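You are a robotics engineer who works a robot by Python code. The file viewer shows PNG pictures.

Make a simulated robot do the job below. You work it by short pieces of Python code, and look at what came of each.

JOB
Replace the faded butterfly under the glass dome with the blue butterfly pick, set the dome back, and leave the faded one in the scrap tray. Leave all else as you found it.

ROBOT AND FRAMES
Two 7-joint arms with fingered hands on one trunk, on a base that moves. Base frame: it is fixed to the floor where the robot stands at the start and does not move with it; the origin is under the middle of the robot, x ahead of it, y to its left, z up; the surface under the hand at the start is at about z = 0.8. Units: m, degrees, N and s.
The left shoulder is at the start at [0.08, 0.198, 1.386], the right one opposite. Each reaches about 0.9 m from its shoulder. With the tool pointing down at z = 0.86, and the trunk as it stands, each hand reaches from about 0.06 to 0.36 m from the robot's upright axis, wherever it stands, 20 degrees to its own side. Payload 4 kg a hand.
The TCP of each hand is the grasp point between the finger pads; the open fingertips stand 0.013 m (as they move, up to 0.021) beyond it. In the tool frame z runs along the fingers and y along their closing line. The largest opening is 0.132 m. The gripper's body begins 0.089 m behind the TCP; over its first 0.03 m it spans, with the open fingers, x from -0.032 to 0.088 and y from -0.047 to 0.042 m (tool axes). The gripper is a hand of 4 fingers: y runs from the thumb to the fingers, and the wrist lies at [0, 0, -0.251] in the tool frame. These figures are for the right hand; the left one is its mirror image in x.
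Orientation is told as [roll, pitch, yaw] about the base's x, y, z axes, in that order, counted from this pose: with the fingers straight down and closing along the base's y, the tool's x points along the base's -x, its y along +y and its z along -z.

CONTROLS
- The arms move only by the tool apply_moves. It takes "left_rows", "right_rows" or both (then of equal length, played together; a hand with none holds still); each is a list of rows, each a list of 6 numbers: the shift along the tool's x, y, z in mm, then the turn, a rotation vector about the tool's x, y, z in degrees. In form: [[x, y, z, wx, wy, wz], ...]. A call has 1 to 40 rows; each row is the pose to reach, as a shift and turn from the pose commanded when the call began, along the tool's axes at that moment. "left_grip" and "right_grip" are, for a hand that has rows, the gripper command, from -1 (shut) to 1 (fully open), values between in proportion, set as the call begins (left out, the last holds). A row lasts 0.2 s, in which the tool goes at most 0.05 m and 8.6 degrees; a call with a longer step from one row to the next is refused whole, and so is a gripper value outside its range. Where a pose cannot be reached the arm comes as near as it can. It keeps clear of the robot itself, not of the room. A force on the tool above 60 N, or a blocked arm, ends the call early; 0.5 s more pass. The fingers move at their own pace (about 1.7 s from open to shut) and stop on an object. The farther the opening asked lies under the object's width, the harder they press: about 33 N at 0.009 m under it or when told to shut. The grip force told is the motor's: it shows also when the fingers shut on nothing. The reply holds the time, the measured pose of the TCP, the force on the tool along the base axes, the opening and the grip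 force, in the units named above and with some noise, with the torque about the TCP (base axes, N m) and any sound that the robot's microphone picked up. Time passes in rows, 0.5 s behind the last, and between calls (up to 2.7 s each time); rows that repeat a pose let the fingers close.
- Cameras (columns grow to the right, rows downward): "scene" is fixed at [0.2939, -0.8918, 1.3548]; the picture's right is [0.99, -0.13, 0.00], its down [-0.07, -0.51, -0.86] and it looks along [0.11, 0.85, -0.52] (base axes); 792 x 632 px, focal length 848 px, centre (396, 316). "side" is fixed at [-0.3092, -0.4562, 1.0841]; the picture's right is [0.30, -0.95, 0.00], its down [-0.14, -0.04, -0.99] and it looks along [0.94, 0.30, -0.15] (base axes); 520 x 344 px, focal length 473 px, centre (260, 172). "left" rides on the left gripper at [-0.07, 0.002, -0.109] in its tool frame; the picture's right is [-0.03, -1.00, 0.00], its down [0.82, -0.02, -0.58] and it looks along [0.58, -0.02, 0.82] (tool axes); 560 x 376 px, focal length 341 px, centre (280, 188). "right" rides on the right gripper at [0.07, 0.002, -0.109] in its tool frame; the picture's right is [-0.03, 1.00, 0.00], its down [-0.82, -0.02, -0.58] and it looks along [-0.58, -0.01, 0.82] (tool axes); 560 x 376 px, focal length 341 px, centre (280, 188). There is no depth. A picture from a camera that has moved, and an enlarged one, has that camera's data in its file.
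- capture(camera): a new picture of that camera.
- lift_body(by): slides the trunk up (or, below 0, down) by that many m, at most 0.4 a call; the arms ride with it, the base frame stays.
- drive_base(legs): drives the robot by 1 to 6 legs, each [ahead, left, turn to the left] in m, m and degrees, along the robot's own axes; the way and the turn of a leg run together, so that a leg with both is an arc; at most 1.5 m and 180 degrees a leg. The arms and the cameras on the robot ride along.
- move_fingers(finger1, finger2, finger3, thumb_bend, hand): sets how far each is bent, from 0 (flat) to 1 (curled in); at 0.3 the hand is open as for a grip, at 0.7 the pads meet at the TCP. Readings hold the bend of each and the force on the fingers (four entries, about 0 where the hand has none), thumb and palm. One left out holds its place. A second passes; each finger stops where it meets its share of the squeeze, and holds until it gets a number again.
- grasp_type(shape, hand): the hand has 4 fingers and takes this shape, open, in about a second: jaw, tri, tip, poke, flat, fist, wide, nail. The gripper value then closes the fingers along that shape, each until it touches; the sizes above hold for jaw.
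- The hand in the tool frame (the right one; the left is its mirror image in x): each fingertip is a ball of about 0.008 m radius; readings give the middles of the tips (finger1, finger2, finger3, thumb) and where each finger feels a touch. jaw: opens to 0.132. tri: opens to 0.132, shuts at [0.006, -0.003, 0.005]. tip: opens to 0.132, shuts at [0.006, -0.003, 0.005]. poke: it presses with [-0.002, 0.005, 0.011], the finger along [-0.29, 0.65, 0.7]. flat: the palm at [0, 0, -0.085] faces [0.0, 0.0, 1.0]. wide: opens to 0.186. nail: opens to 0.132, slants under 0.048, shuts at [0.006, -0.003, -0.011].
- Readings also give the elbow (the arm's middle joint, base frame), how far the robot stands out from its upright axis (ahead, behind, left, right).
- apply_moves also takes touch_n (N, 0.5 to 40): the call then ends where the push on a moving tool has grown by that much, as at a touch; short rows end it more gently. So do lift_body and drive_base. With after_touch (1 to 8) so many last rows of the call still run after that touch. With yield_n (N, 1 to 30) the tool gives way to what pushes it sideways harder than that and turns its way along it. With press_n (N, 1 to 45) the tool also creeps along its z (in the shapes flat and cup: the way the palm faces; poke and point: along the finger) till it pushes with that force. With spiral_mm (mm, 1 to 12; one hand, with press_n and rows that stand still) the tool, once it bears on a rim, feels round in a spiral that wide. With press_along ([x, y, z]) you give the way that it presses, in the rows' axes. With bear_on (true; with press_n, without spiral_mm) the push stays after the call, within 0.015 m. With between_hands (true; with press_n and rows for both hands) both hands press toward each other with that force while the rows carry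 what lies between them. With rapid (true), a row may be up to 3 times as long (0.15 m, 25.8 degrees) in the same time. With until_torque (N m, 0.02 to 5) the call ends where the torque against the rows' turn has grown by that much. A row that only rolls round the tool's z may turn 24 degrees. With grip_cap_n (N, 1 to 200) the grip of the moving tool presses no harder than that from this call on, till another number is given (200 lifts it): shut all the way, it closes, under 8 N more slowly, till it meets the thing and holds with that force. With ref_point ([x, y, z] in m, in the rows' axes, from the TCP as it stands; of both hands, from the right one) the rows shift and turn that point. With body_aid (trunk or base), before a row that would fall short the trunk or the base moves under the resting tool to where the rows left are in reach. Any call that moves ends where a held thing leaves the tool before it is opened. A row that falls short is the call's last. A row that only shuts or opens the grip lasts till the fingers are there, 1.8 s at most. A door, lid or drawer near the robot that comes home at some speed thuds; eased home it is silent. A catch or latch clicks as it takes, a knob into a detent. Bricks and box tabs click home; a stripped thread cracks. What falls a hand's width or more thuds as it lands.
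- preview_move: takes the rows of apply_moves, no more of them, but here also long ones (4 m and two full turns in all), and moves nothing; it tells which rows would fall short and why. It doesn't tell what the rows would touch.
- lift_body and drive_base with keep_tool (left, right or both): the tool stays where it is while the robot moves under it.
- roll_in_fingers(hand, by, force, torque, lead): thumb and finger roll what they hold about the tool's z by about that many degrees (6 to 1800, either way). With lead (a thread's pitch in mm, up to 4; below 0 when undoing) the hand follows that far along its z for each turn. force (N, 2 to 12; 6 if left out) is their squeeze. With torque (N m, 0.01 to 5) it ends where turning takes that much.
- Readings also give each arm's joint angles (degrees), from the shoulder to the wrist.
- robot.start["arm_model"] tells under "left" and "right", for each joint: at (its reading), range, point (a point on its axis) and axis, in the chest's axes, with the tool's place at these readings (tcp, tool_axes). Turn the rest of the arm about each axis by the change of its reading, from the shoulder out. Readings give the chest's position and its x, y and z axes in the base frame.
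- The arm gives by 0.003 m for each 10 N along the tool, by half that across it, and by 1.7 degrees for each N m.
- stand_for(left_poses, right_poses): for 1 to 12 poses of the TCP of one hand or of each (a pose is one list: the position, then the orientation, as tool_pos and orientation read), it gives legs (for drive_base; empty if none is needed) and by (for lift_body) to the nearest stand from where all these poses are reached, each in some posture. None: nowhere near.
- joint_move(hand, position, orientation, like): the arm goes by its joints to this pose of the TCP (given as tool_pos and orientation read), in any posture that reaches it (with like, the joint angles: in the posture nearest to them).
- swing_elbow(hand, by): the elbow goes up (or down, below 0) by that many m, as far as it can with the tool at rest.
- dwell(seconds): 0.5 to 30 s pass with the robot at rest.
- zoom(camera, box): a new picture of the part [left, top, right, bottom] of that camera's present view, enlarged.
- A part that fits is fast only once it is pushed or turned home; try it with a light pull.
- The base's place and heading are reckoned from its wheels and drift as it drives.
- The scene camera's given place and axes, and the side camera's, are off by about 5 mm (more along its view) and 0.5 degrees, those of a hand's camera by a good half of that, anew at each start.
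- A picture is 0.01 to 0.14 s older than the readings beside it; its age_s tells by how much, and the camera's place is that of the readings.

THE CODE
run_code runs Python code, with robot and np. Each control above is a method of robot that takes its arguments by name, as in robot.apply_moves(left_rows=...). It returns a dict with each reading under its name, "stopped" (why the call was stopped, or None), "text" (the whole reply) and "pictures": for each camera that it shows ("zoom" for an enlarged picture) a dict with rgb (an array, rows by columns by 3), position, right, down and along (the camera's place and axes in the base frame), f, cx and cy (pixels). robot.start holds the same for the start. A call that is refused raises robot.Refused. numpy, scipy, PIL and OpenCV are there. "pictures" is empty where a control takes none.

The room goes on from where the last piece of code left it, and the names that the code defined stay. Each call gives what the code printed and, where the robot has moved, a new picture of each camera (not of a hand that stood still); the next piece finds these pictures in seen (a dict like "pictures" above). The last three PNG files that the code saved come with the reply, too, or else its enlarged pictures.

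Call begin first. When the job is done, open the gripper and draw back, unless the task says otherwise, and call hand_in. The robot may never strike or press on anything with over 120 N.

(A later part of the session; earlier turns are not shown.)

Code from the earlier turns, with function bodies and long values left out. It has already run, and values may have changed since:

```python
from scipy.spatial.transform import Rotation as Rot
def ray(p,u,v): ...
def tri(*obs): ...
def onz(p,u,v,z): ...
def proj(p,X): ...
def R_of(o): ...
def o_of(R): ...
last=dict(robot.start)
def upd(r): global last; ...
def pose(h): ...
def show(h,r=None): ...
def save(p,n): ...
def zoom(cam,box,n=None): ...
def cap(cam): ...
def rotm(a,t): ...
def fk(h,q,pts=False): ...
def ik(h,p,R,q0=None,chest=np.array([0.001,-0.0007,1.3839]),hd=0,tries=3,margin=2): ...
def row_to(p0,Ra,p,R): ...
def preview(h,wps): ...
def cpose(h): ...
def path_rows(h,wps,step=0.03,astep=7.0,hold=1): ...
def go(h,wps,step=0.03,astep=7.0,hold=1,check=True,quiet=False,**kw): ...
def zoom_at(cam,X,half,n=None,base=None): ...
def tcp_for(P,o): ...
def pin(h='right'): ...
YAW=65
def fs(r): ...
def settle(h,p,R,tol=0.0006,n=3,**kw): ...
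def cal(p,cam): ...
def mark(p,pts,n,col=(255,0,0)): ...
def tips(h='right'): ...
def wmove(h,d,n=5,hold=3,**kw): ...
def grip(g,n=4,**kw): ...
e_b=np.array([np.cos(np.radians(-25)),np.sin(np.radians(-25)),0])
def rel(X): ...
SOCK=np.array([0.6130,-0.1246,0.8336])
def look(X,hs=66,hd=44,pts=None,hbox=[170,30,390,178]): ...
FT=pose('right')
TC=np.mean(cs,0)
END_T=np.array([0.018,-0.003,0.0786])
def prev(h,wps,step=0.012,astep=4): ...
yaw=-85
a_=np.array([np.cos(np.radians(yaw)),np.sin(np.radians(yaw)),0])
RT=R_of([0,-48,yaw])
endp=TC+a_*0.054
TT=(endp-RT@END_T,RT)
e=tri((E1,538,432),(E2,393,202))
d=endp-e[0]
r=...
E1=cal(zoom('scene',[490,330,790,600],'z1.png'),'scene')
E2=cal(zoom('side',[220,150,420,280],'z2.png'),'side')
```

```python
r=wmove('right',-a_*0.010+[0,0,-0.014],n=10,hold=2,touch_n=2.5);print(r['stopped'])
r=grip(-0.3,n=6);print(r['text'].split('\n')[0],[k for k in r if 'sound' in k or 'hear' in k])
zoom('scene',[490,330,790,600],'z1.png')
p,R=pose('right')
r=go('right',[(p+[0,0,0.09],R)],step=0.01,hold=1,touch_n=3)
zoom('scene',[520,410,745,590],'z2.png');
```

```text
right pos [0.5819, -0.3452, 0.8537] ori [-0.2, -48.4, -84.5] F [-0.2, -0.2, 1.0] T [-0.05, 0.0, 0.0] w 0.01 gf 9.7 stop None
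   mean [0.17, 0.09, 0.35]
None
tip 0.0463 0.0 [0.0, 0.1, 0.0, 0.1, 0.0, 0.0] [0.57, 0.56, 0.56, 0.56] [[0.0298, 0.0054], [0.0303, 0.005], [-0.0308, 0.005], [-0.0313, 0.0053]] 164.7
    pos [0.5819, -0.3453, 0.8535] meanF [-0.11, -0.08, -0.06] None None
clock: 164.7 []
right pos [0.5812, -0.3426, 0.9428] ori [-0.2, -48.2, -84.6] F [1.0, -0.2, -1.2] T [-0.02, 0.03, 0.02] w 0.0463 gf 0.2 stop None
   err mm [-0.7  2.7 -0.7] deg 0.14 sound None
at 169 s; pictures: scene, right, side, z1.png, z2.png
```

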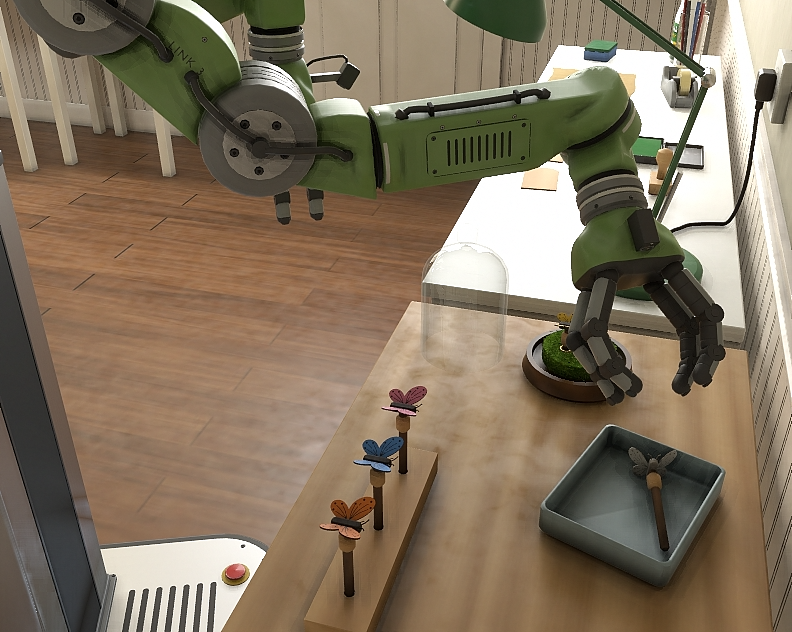

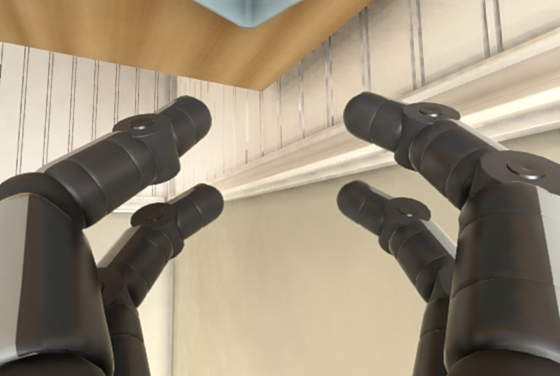

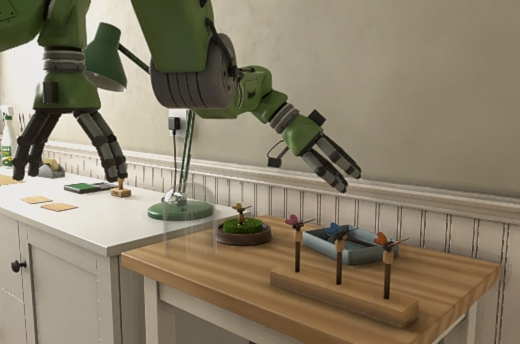

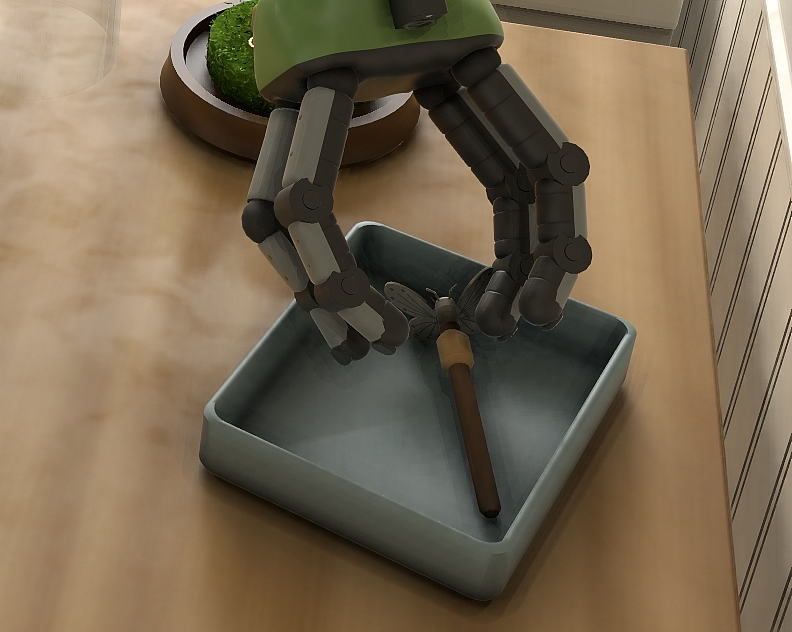

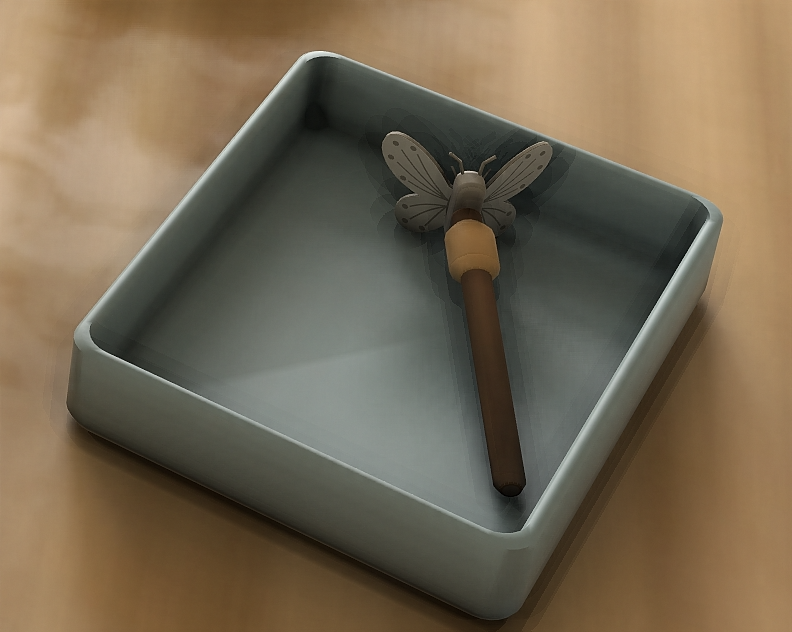

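```python
r=go('right',[([0.575,-0.32,0.99],R_of([0,0,-85]))],step=0.015,astep=4,hold=0)
r=go('right',[([0.50,-0.33,0.99],R_of([0,0,YAW]))],astep=7,hold=0)
BB=np.array([0.3425,-0.3625,0.879])
r=go('right',[tcp_for(BB+[0,0,0.10],[0,0,YAW]),tcp_for(BB+[0,0,0.06],[0,0,YAW])],step=0.015,hold=3,right_grip=-0.25);fs(r)
print(r['right_elbow'],r['right_joint angles'])
G=look(BB+[0,0,0.012],hs=85,hd=66,pts=tips()+[pin(),BB],hbox=[150,0,410,175])
```

```text
right pos [0.5732, -0.3209, 0.9899] ori [0.2, 0.0, -85.0] F [-0.7, -0.3, 0.1] T [0.02, -0.01, 0.01] w 0.0463 gf 0.1 stop None
   err mm [-1.8 -0.9 -0.1] deg 0.2 sound None
right pos [0.5012, -0.3303, 0.9905] ori [0.2, 0.0, 64.8] F [-0.4, 0.8, 0.7] T [0.02, 0.03, 0.03] w 0.0463 gf 0.1 stop None
   err mm [ 1.2 -0.3  0.5] deg 0.28 sound None
right pos [0.3498, -0.3457, 0.9431] ori [-0.1, 0.0, 64.6] F [-0.8, 0.1, -0.4] T [-0.04, -0.02, -0.01] w 0.05 gf 0.1 stop None
   err mm [-0.3  0.5 -0.9] deg 0.41 sound None
tip 0.05 0.1 [0.0, 0.0, 0.1, 0.0, 0.1, 0.0] [0.55, 0.55, 0.55, 0.55] [[0.032, 0.0045], [0.034, 0.0058], [-0.0332, 0.0056], [-0.0336, 0.0054]] 180.4
[0.0857, -0.1988, 1.14] [28.8, -37.1, 63.3, 81.1, 128.3, 136.9, -55.2]
at 180 s; pictures: scene, right, side, z1.png, z2.png, z3.png
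```

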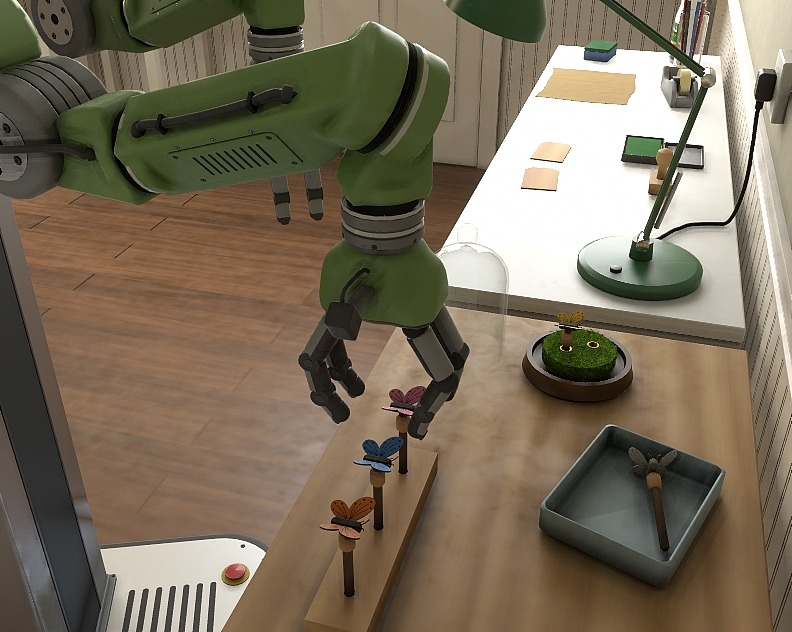

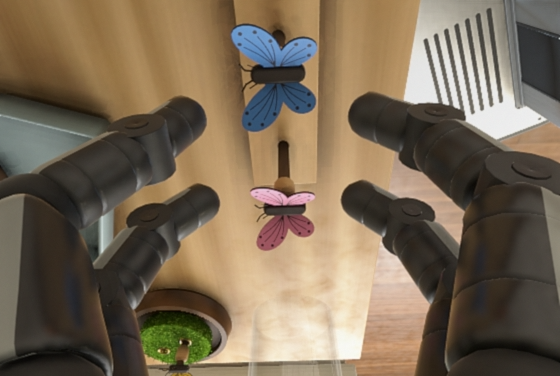

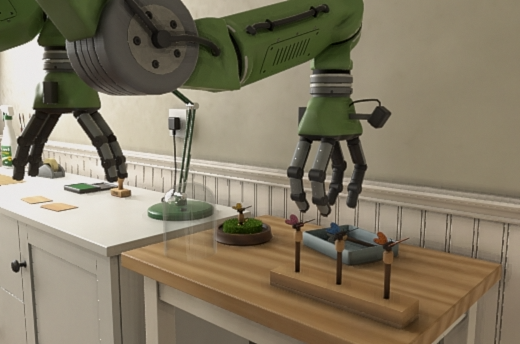

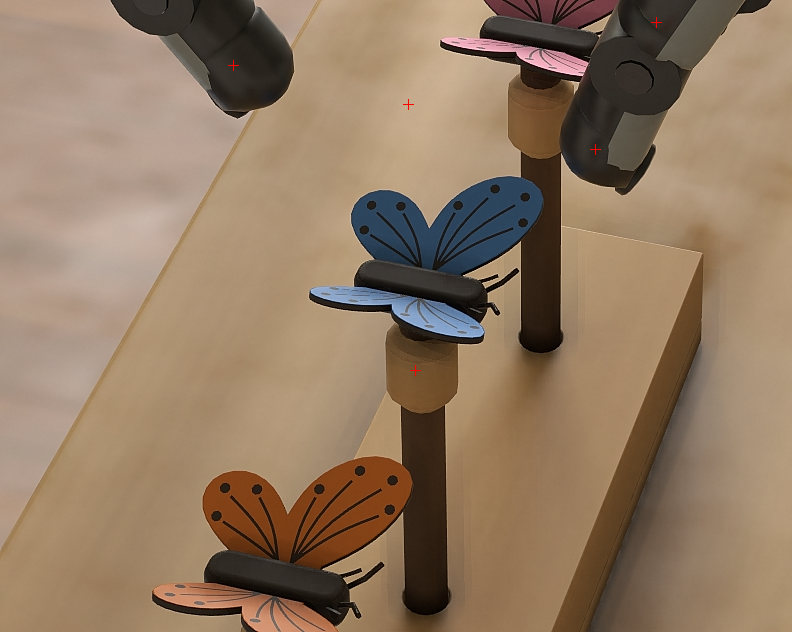

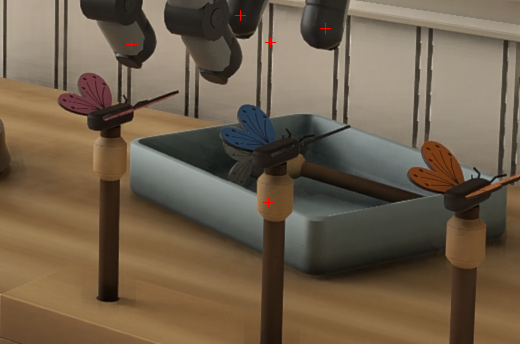

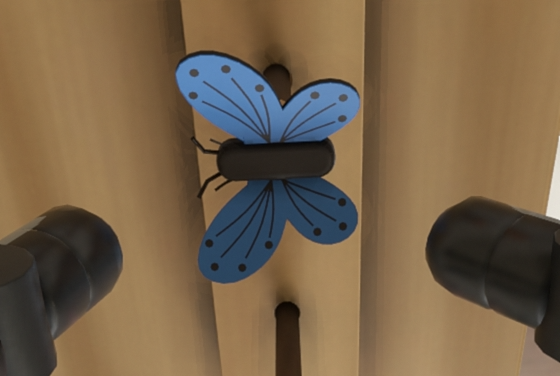

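```python
b=tri((G[0],422-9,369),(G[1],275-1,197));print(b)
print(tri((G[0],420-9,289),(G[1],276-1,152)),tri((G[0],420-9,289),(G[1],276-1,152),(G[2],276,161)))
BB=b[0]
T=tcp_for(BB+[0,0,0.0005],[0,0,YAW])
r=go('right',[(T[0]+[0,0,0.045],T[1]),T],step=0.005,hold=3,touch_n=2);fs(r);print(pin()-BB)
G=look(BB-[0,0,0.008],hs=75,hd=50,pts=tips()+[pin()])
```

```text
(array([ 0.3418, -0.3644,  0.8813]), array([0., 0.]))
(array([ 0.3417, -0.364 ,  0.8985]), array([0.0006, 0.0006])) (array([ 0.3418, -0.3653,  0.8986]), array([0.0013, 0.001 , 0.0018]))
right pos [0.3499, -0.3495, 0.8877] ori [0.1, 0.0, 65.2] F [1.0, 0.1, 0.6] T [-0.01, -0.01, -0.02] w 0.05 gf 0.1 stop None
   err mm [ 0.5 -1.4  0.9] deg 0.22 sound None
tip 0.05 0.1 [0.0, 0.0, 0.0, 0.0, 0.1, 0.1] [0.55, 0.55, 0.55, 0.55] [[0.032, 0.0045], [0.034, 0.0058], [-0.0332, 0.0056], [-0.0336, 0.0054]] 183.8
[ 0.0005 -0.0014  0.0014]
at 184 s; pictures: scene, right, side, z1.png, z2.png, z3.png
```

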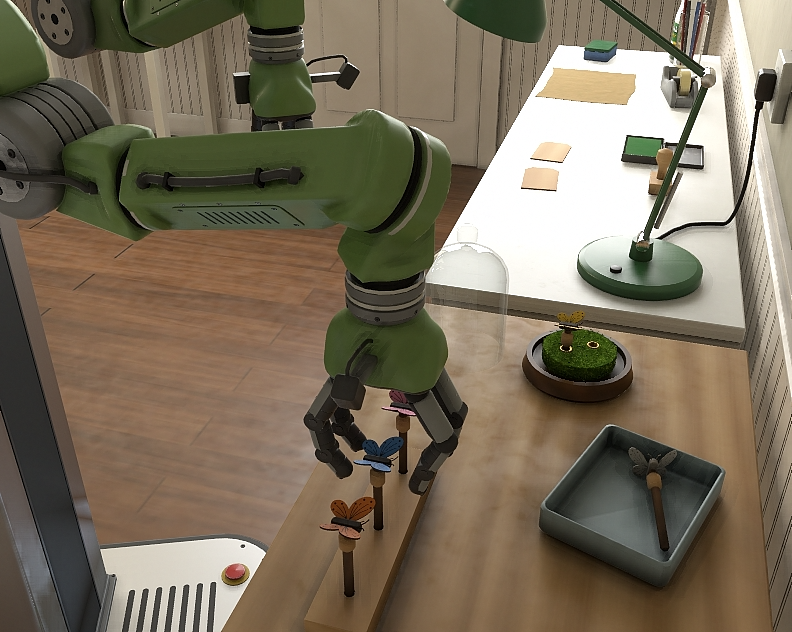

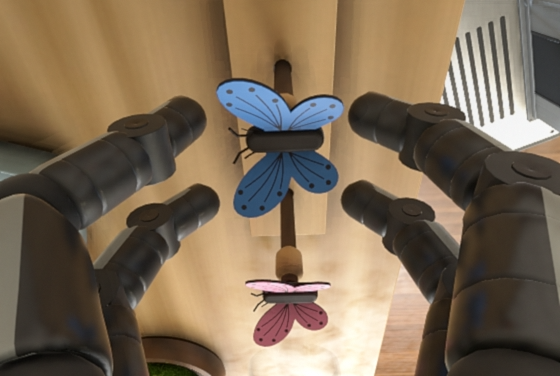

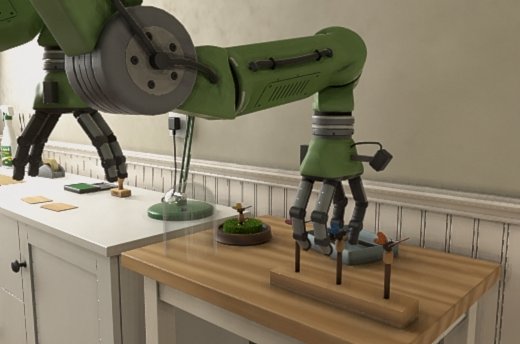

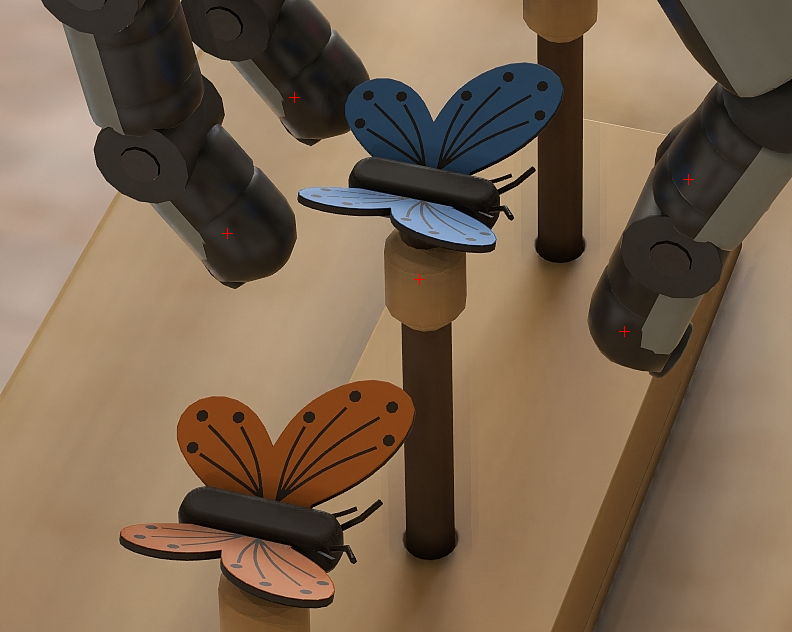

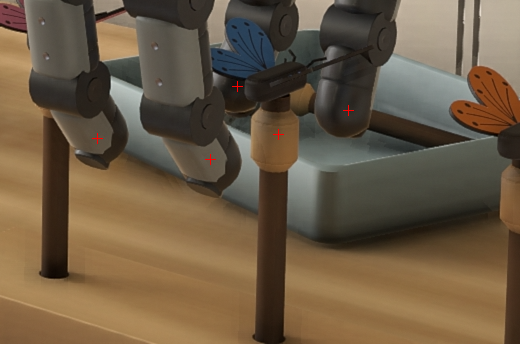

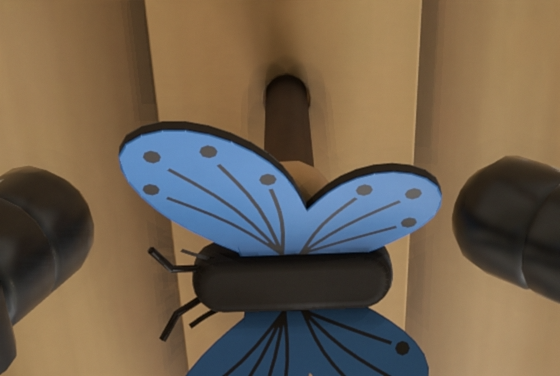

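```python
r=upd(robot.apply_moves(right_rows=[[0.2,1.3,0.5,0,0,0]]+[[0.4,2.6,1.0,0,0,0]]*3));print(pin()-BB)
for g in (-0.6,-0.72):
    r=grip(g)
G=look(BB-[0,0,0.008],hs=75,hd=50,pts=[pin()])
```

```text
[-0.002   0.0001 -0.0005]
tip 0.0268 0.1 [0.0, 0.0, 0.0, 0.1, 0.0, 0.0] [0.62, 0.62, 0.62, 0.62] [[0.0203, 0.0048], [0.021, 0.0049], [-0.0214, 0.0054], [-0.0211, 0.0039]] 186.7
    pos [0.3475, -0.3479, 0.8858] meanF [-0.03, 0.02, 0.15] None None
tip 0.0169 0.1 [0.0, 0.0, 0.0, 0.0, 0.0, 0.0] [0.64, 0.65, 0.65, 0.65] [[0.0175, 0.0053], [0.0171, 0.0064], [-0.0175, 0.0045], [-0.0172, 0.0062]] 188.4
    pos [0.3475, -0.3479, 0.8858] meanF [-0.17, -0.01, 0.06] None None
at 189 s; pictures: scene, right, side, z1.png, z2.png, z3.png
```

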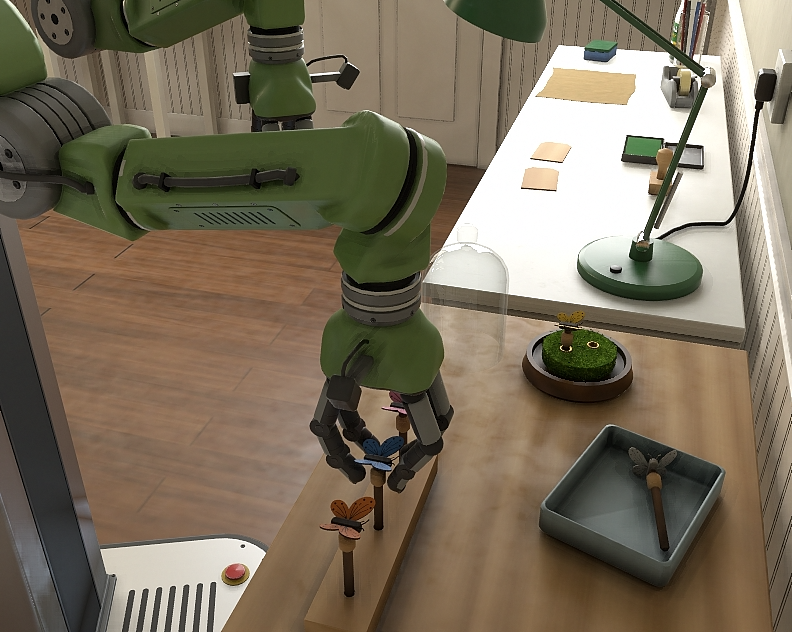

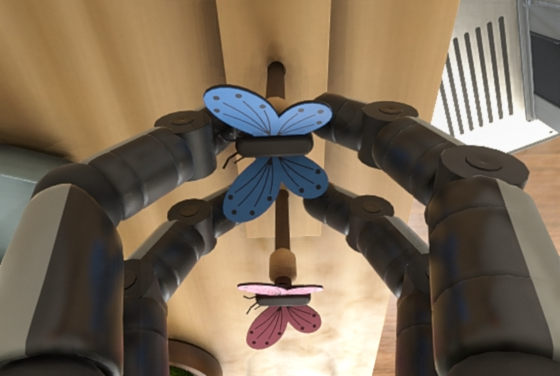

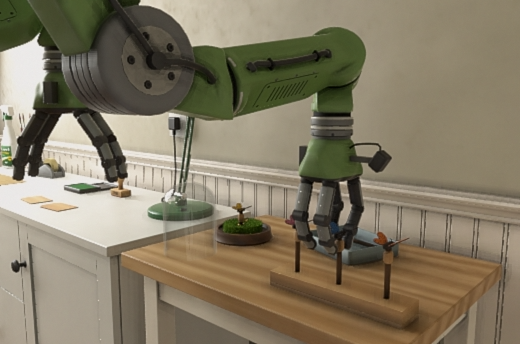

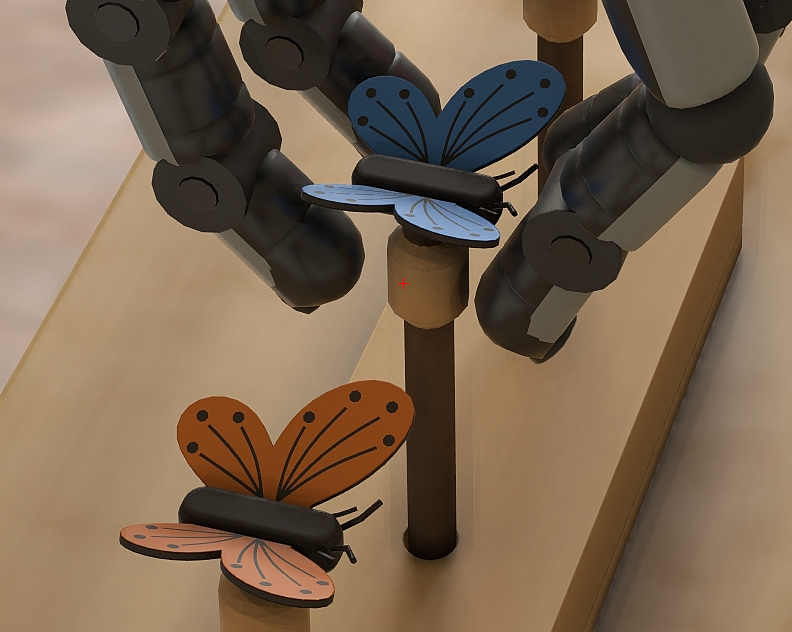

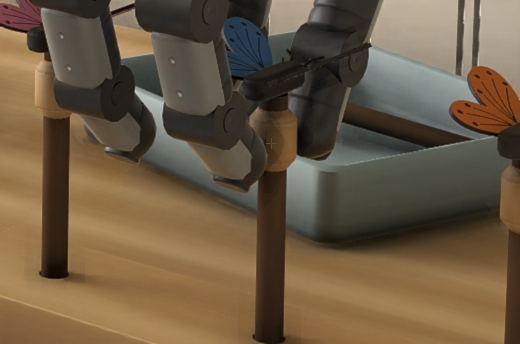

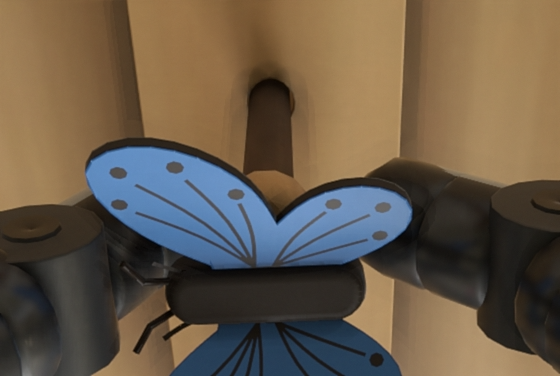

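```python
r=upd(robot.apply_moves(right_rows=[[-0.2,-1.0,0,0,0,0]]*3));print(pin()-BB)
ok=True
for g in (-0.8,-0.86,-1):
    r=grip(g)
    t=r['right_fingertips']
    if abs(t[0][1]+t[3][1])>0.004: print('asym');ok=False;break
BT=pose('right')
if ok:
    r=wmove('right',[0,0,0.008],n=6,hold=4,touch_n=4);fs(r)
    if r['stopped'] is None and r['right_mean force'][2]>-2:
        r=wmove('right',[0,0,0.026],n=12,hold=4,touch_n=4);fs(r);print(r.get('right_touch'))
G=look(BB+[0,0,0.005],hs=95,hd=66,pts=[pin()])
```

```text
[-0.0001 -0.001  -0.0008]
tip 0.0116 2.2 [2.4, 0.1, 0.0, 0.0, 2.3, 0.0] [0.68, 0.71, 0.71, 0.66] [[0.0128, 0.0039], [0.0074, 0.0035], [-0.0087, 0.0034], [-0.0133, 0.0047]] 190.6
    pos [0.3493, -0.3491, 0.8855] meanF [0.0, 0.18, -0.03] [[0.019, 0.0068, 0.005], None, None, [0.0196, -0.0087, 0.0018]] None
tip 0.0109 5.7 [5.6, 0.0, 0.0, 0.0, 5.4, 0.1] [0.68, 0.71, 0.71, 0.67] [[0.0119, 0.0042], [0.0062, 0.0032], [-0.0061, 0.0035], [-0.0127, 0.0041]] 191.9
    pos [0.349, -0.3494, 0.8852] meanF [-0.03, 0.11, 0.35] [[0.0195, 0.0069, 0.0043], None, None, [0.0193, -0.0066, 0.0016]] None
tip 0.009 9.6 [9.3, 0.0, 0.0, 0.0, 8.7, 0.0] [0.68, 0.72, 0.72, 0.67] [[0.0119, 0.0042], [0.0062, 0.0032], [-0.0061, 0.0035], [-0.0122, 0.0047]] 193.5
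    pos [0.3494, -0.3496, 0.8853] meanF [-0.28, 0.28, 0.72] [[0.0186, 0.0067, 0.0042], None, None, [0.0191, -0.008, 0.0023]] None
right pos [0.3491, -0.3488, 0.8937] ori [0.1, 0.0, 65.2] F [-0.4, 0.5, -0.4] T [-0.02, 0.08, 0.0] w 0.0089 gf 9.8 stop None
   mean [-0.09, 0.28, -0.12]
tip 0.0089 9.8 [8.9, 0.0, 0.0, 0.0, 8.6, 0.0] [0.68, 0.72, 0.72, 0.67] [[0.0119, 0.0042], [0.0062, 0.0032], [-0.0061, 0.0035], [-0.0122, 0.0047]] 195.7
right pos [0.3482, -0.3478, 0.9201] ori [0.1, 0.0, 65.2] F [-0.9, 0.9, 0.0] T [-0.02, -0.01, 0.02] w 0.0089 gf 9.7 stop None
   mean [-0.36, -0.07, -0.04]
tip 0.0089 9.7 [8.5, 0.0, 0.0, 0.0, 8.6, 0.0] [0.68, 0.72, 0.72, 0.67] [[0.0119, 0.0042], [0.0062, 0.0032], [-0.0061, 0.0035], [-0.0122, 0.0047]] 199.1
[[0.0192, 0.0062, 0.0038], None, None, [0.0187, -0.0074, 0.0036]]
at 199 s; pictures: scene, right, side, z1.png, z2.png, z3.png
```

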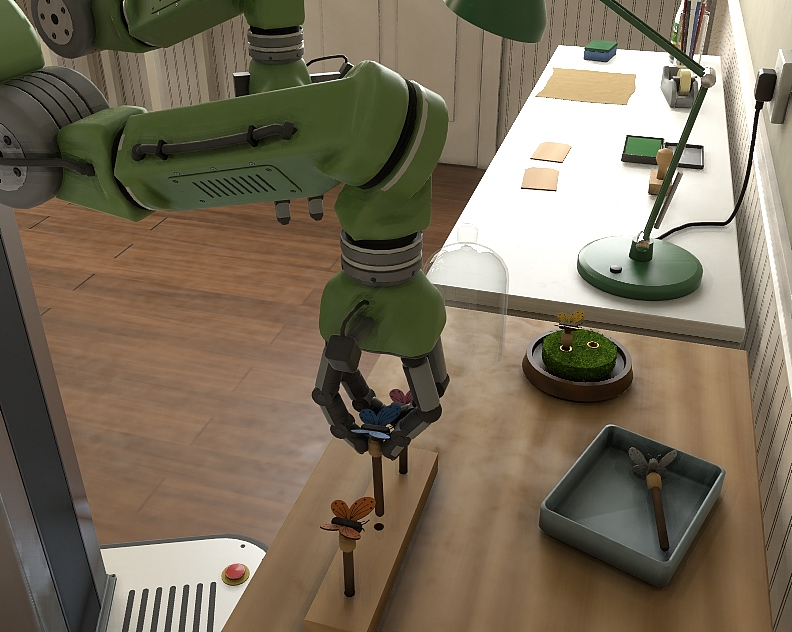

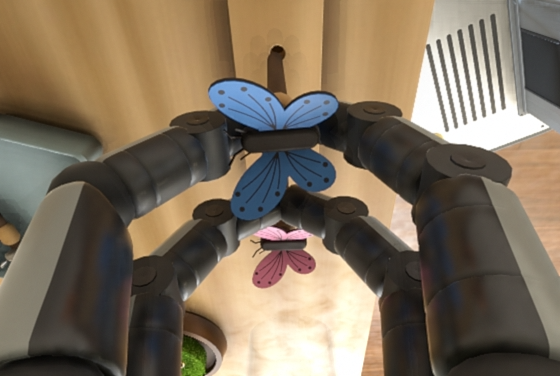

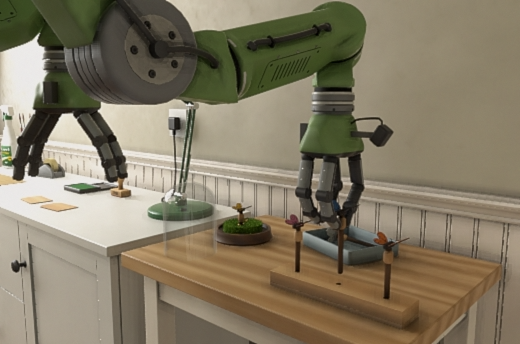

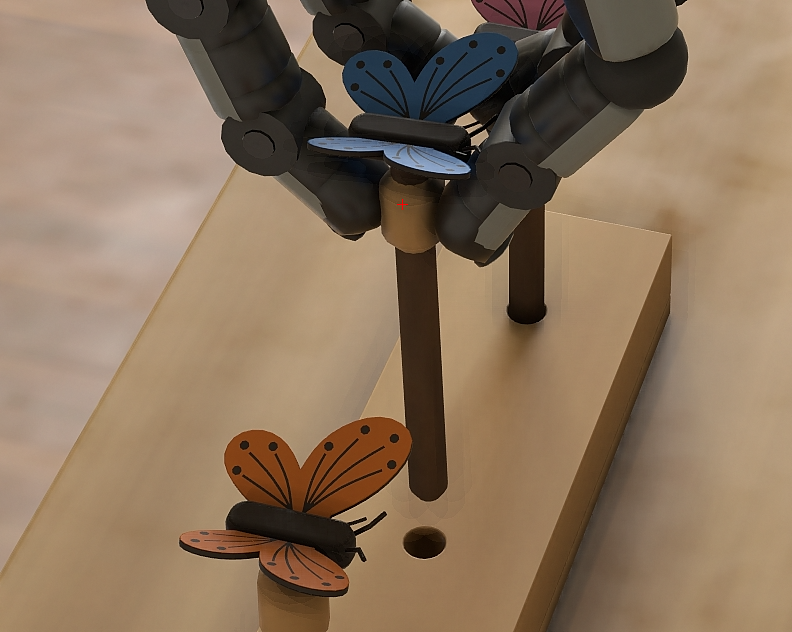

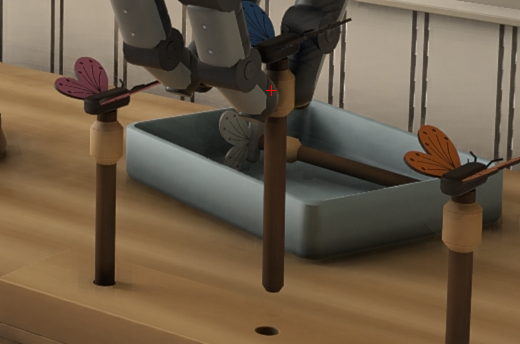

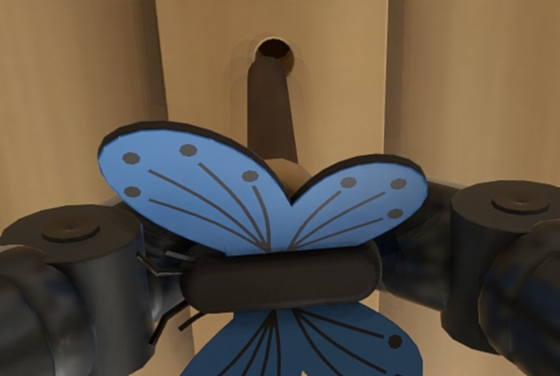

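```python
p,R=pose('right');R=R_of([0,0,YAW])
H0=G[2]
tgt=FT[0]+[0,0,0.036]
r=go('right',[(np.r_[p[:2],1.005],R),([0.45,-0.32,1.005],R),(np.r_[tgt[:2],0.99],R),(tgt,R)],step=0.016,hold=3);fs(r);print(r.get('right_touch'))
def look2():
    a=cal(zoom_at('scene',SOCK+[0,0,0.045],70,'z1.png'),'scene')
    b=cal(zoom_at('side',SOCK+[0,0,0.048],48,'z2.png'),'side')
    c=zoom('right',[170,30,390,178],'z3.png');return a,b,c
G=look2()
```

```text
right pos [0.6186, -0.1079, 0.9315] ori [-0.1, 0.0, 65.2] F [-0.3, -0.7, 0.5] T [-0.03, 0.01, 0.01] w 0.0089 gf 10.1 stop None
   err mm [-0.3  0.7 -1.1] deg 0.22 sound None
tip 0.0089 10.1 [9.0, 0.1, 0.0, 0.1, 8.9, 0.0] [0.68, 0.72, 0.72, 0.67] [[0.0119, 0.0042], [0.0062, 0.0032], [-0.0061, 0.0035], [-0.0122, 0.0047]] 206.6
[[0.0192, 0.0072, 0.0042], None, None, [0.0191, -0.0071, 0.0029]]
at 207 s; pictures: scene, right, side, z1.png, z2.png, z3.png
```

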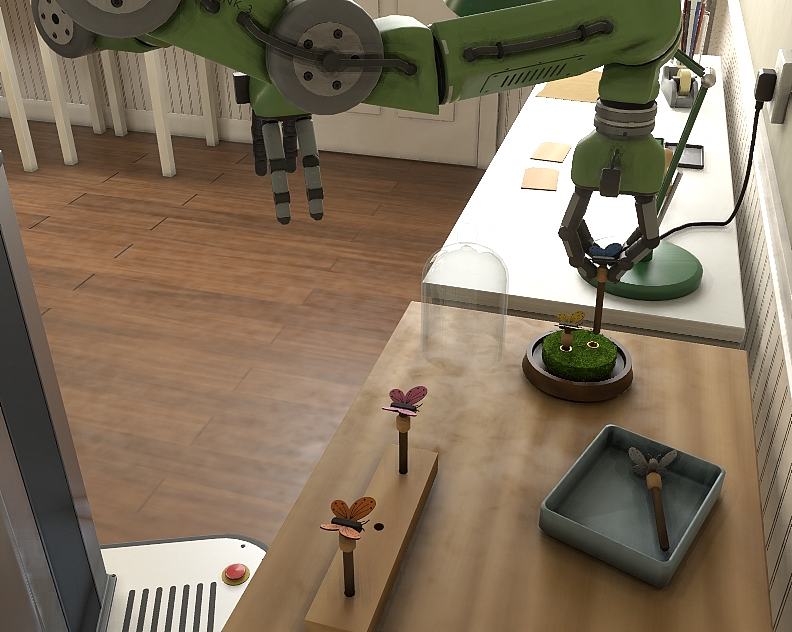

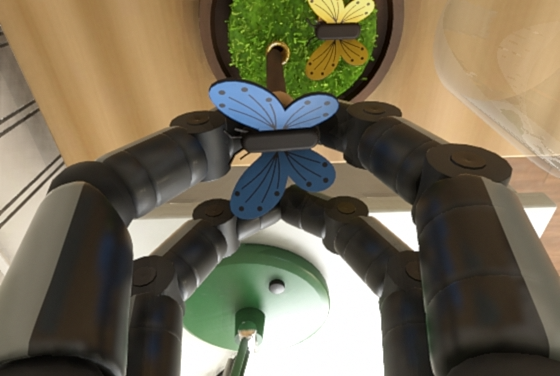

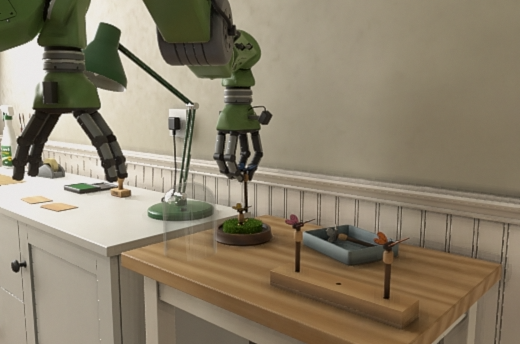

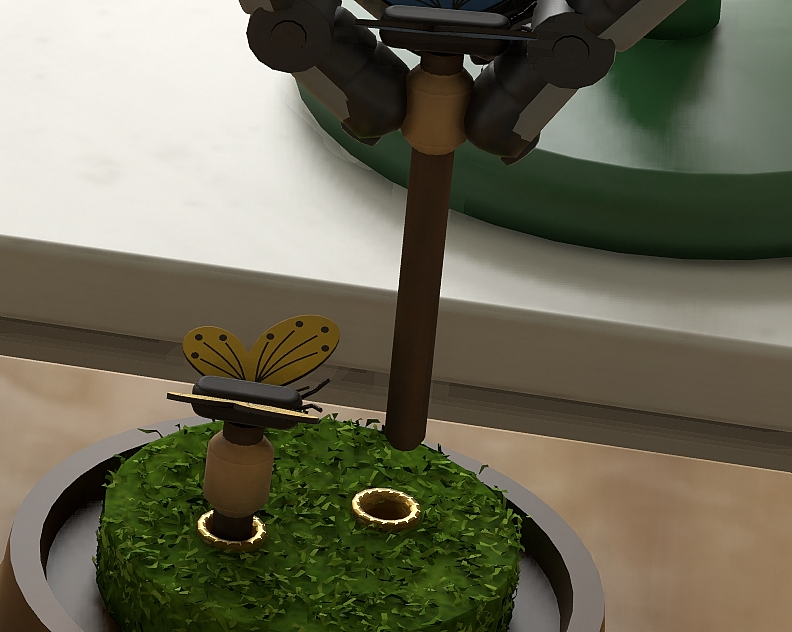

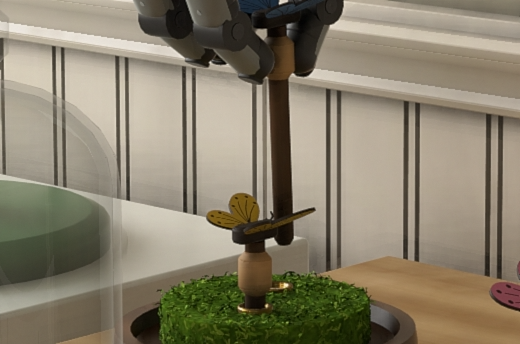

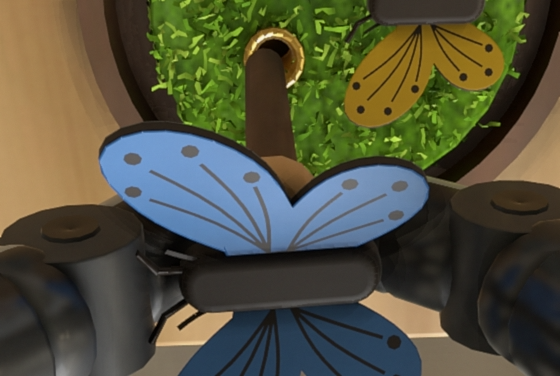

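```python
e=tri((G[0],405,440),(G[1],284,240));b=tri((G[0],437,110),(G[1],280,57));s=tri((G[0],386,510),(G[1],276.5,286))
print(e,b,s,sep='\n');ax_=e[0]-b[0];print('len',np.linalg.norm(ax_));ax_/=np.linalg.norm(ax_)
rv=np.cross(ax_,[0,0,-1]);print('tilt deg',np.degrees(rv),'offset',(e[0]-s[0])*1000)
SK=s[0]
p,R=pose('right');END_B=R.T@(e[0]-p)
Rn=Rot.from_rotvec(rv).as_matrix()@R
pn=SK+[0,0,0.006]-Rn@END_B
r=go('right',[(pn+[0,0,0.006],Rn),(pn,Rn)],step=0.002,astep=0.5,hold=4,touch_n=2)
print('pred end offset',(pose('right')[0]+pose('right')[1]@END_B-SK)*1000)
G=look2()
```

```text
(array([ 0.6127, -0.1281,  0.853 ]), array([0.0001, 0.0001]))
(array([ 0.61  , -0.1277,  0.9266]), array([0., 0.]))
(array([ 0.6122, -0.125 ,  0.8344]), array([0.0001, 0.0001]))
len 0.07360638380470151
tilt deg [0.2778 2.1314 0.    ] offset [ 0.5573 -3.1264 18.5818]
right pos [0.6206, -0.1053, 0.919] ori [1.7, 0.8, 65.3] F [0.0, -0.7, -0.2] T [-0.02, 0.0, 0.0] w 0.0089 gf 9.9 stop None
   err mm [-0.4 -0.1  0.3] deg 0.31 sound None
pred end offset [-0.1061 -0.5002  6.3195]
at 210 s; pictures: scene, right, side, z1.png, z2.png, z3.png
```

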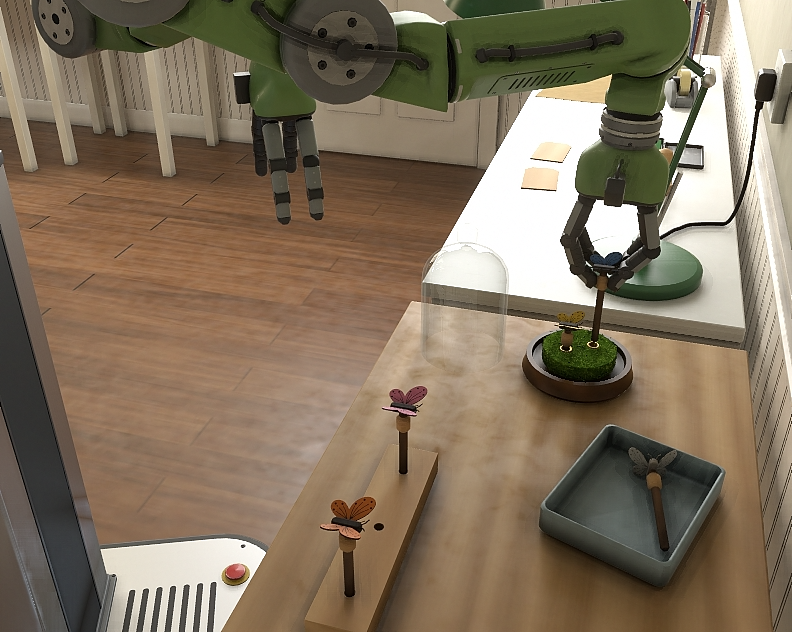

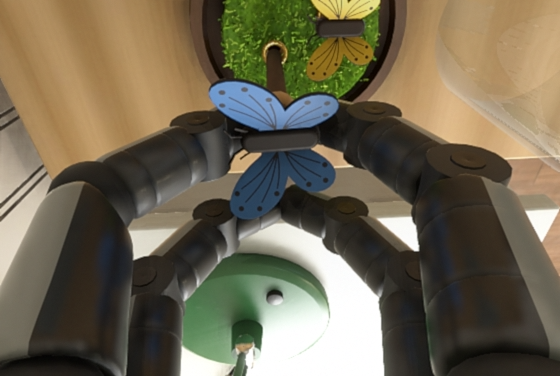

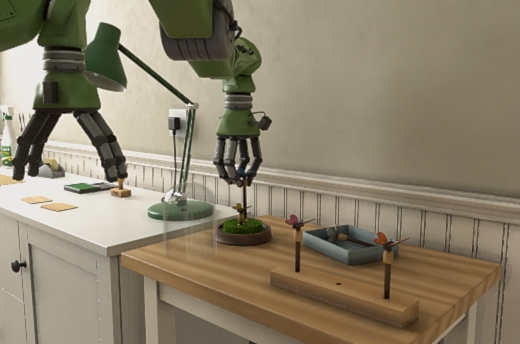

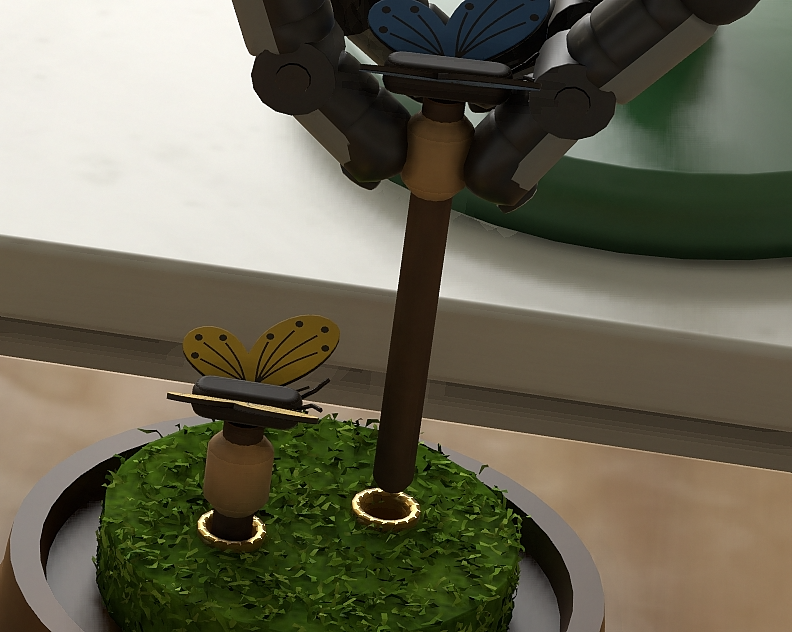

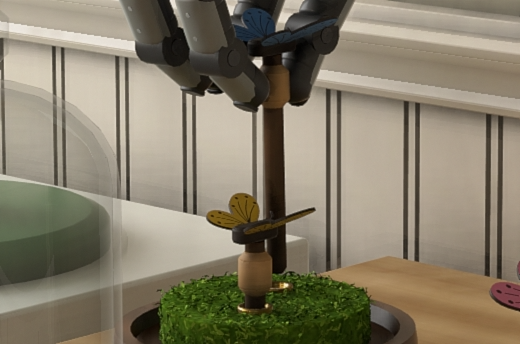

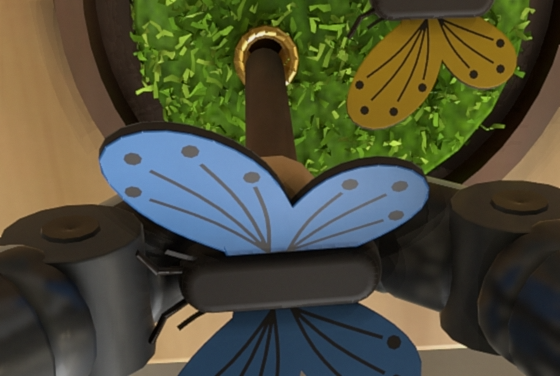

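```python
r=wmove('right',-e_b*0.0004+[0,0,-0.013],n=13,hold=4,touch_n=1.8);print(r['stopped']);fs(r)
G=look2()
```

```text
right pos [0.6211, -0.1059, 0.9059] ori [1.9, 0.7, 65.1] F [-0.5, 0.6, -0.6] T [0.01, -0.02, 0.04] w 0.0089 gf 9.9 stop None
   mean [-0.38, -0.07, 0.06]
None
tip 0.0089 9.9 [8.9, 0.1, 0.0, 0.1, 8.9, 0.0] [0.68, 0.72, 0.72, 0.67] [[0.0119, 0.0042], [0.0062, 0.0032], [-0.0061, 0.0035], [-0.0122, 0.0047]] 213.5
at 214 s; pictures: scene, right, side, z1.png, z2.png, z3.png
```

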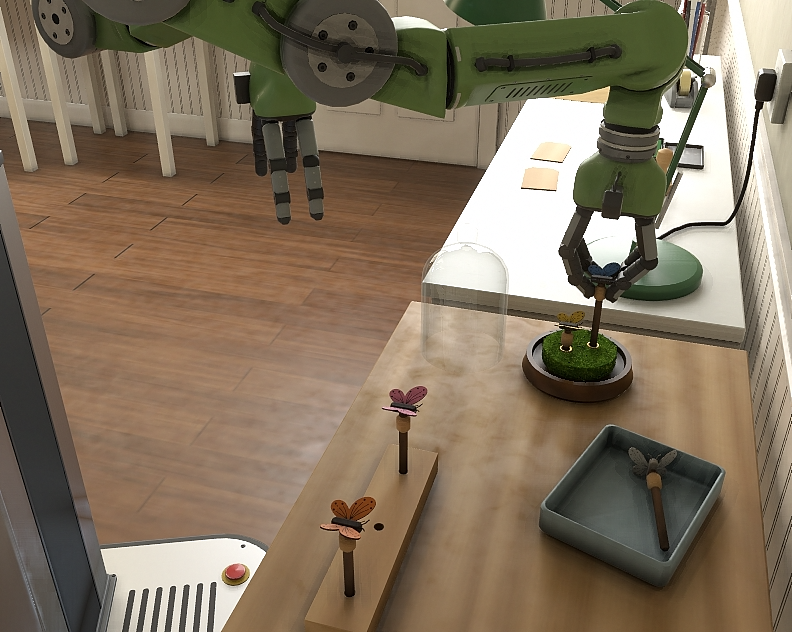

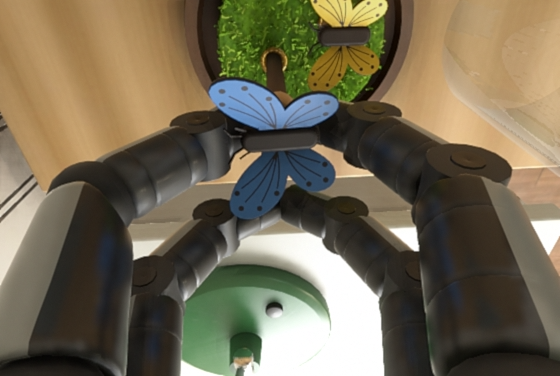

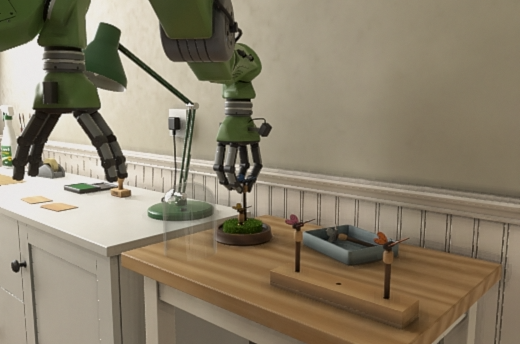

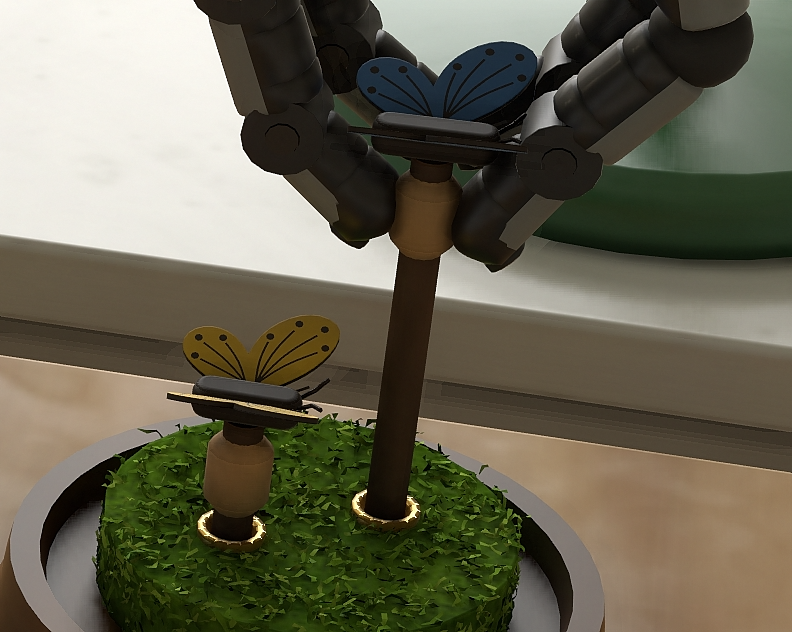

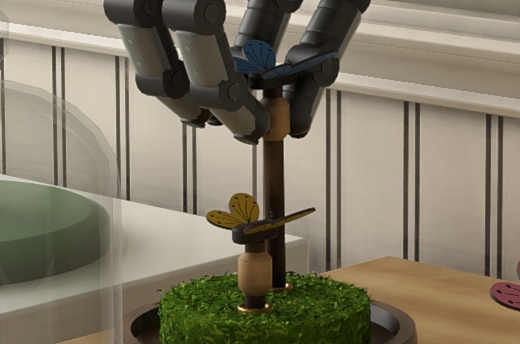

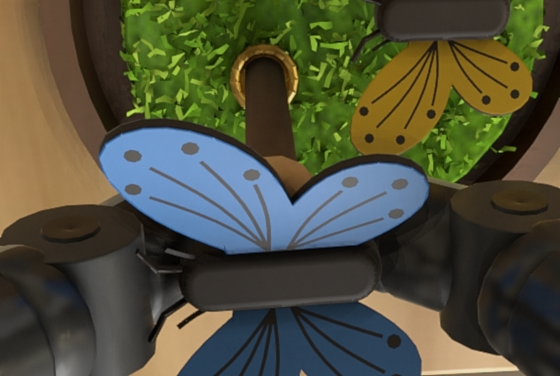

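```python
r=wmove('right',[0,0,-0.0125],n=18,hold=2,touch_n=1.8);print(r['stopped']);fs(r)
r=upd(robot.dwell(seconds=0.6));show('right');print(r['right_mean force'],'faded sat at',FT[0])
G=look2()
```

```text
right pos [0.6217, -0.1054, 0.8966] ori [1.8, 0.6, 65.1] F [-1.2, -1.7, 0.4] T [0.0, 0.01, -0.01] w 0.0089 gf 10.0 stop stopped in row 19 (right hand): the force on the tool changed by as much as was asked; the commanded pose now lies on the row's line, as far along as the tool got
   mean None
stopped in row 19 (right hand): the force on the tool changed by as much as was asked; the commanded pose now lies on the row's line, as far along as the tool got
tip 0.0089 10.0 [9.2, 0.0, 0.1, 0.1, 8.8, 0.0] [0.68, 0.72, 0.72, 0.67] [[0.0119, 0.0042], [0.0062, 0.0032], [-0.0061, 0.0035], [-0.0122, 0.0047]] 217.7
right pos [0.6217, -0.1053, 0.8966] ori [1.8, 0.6, 65.1] F [-0.7, -0.8, 0.8] T [-0.06, -0.03, 0.01] w 0.0089 gf 10.3 stop None
[-1.23, -1.15, 0.08] faded sat at [ 0.6189 -0.1086  0.8966]
at 218 s; pictures: scene, right, side, z1.png, z2.png, z3.png
```

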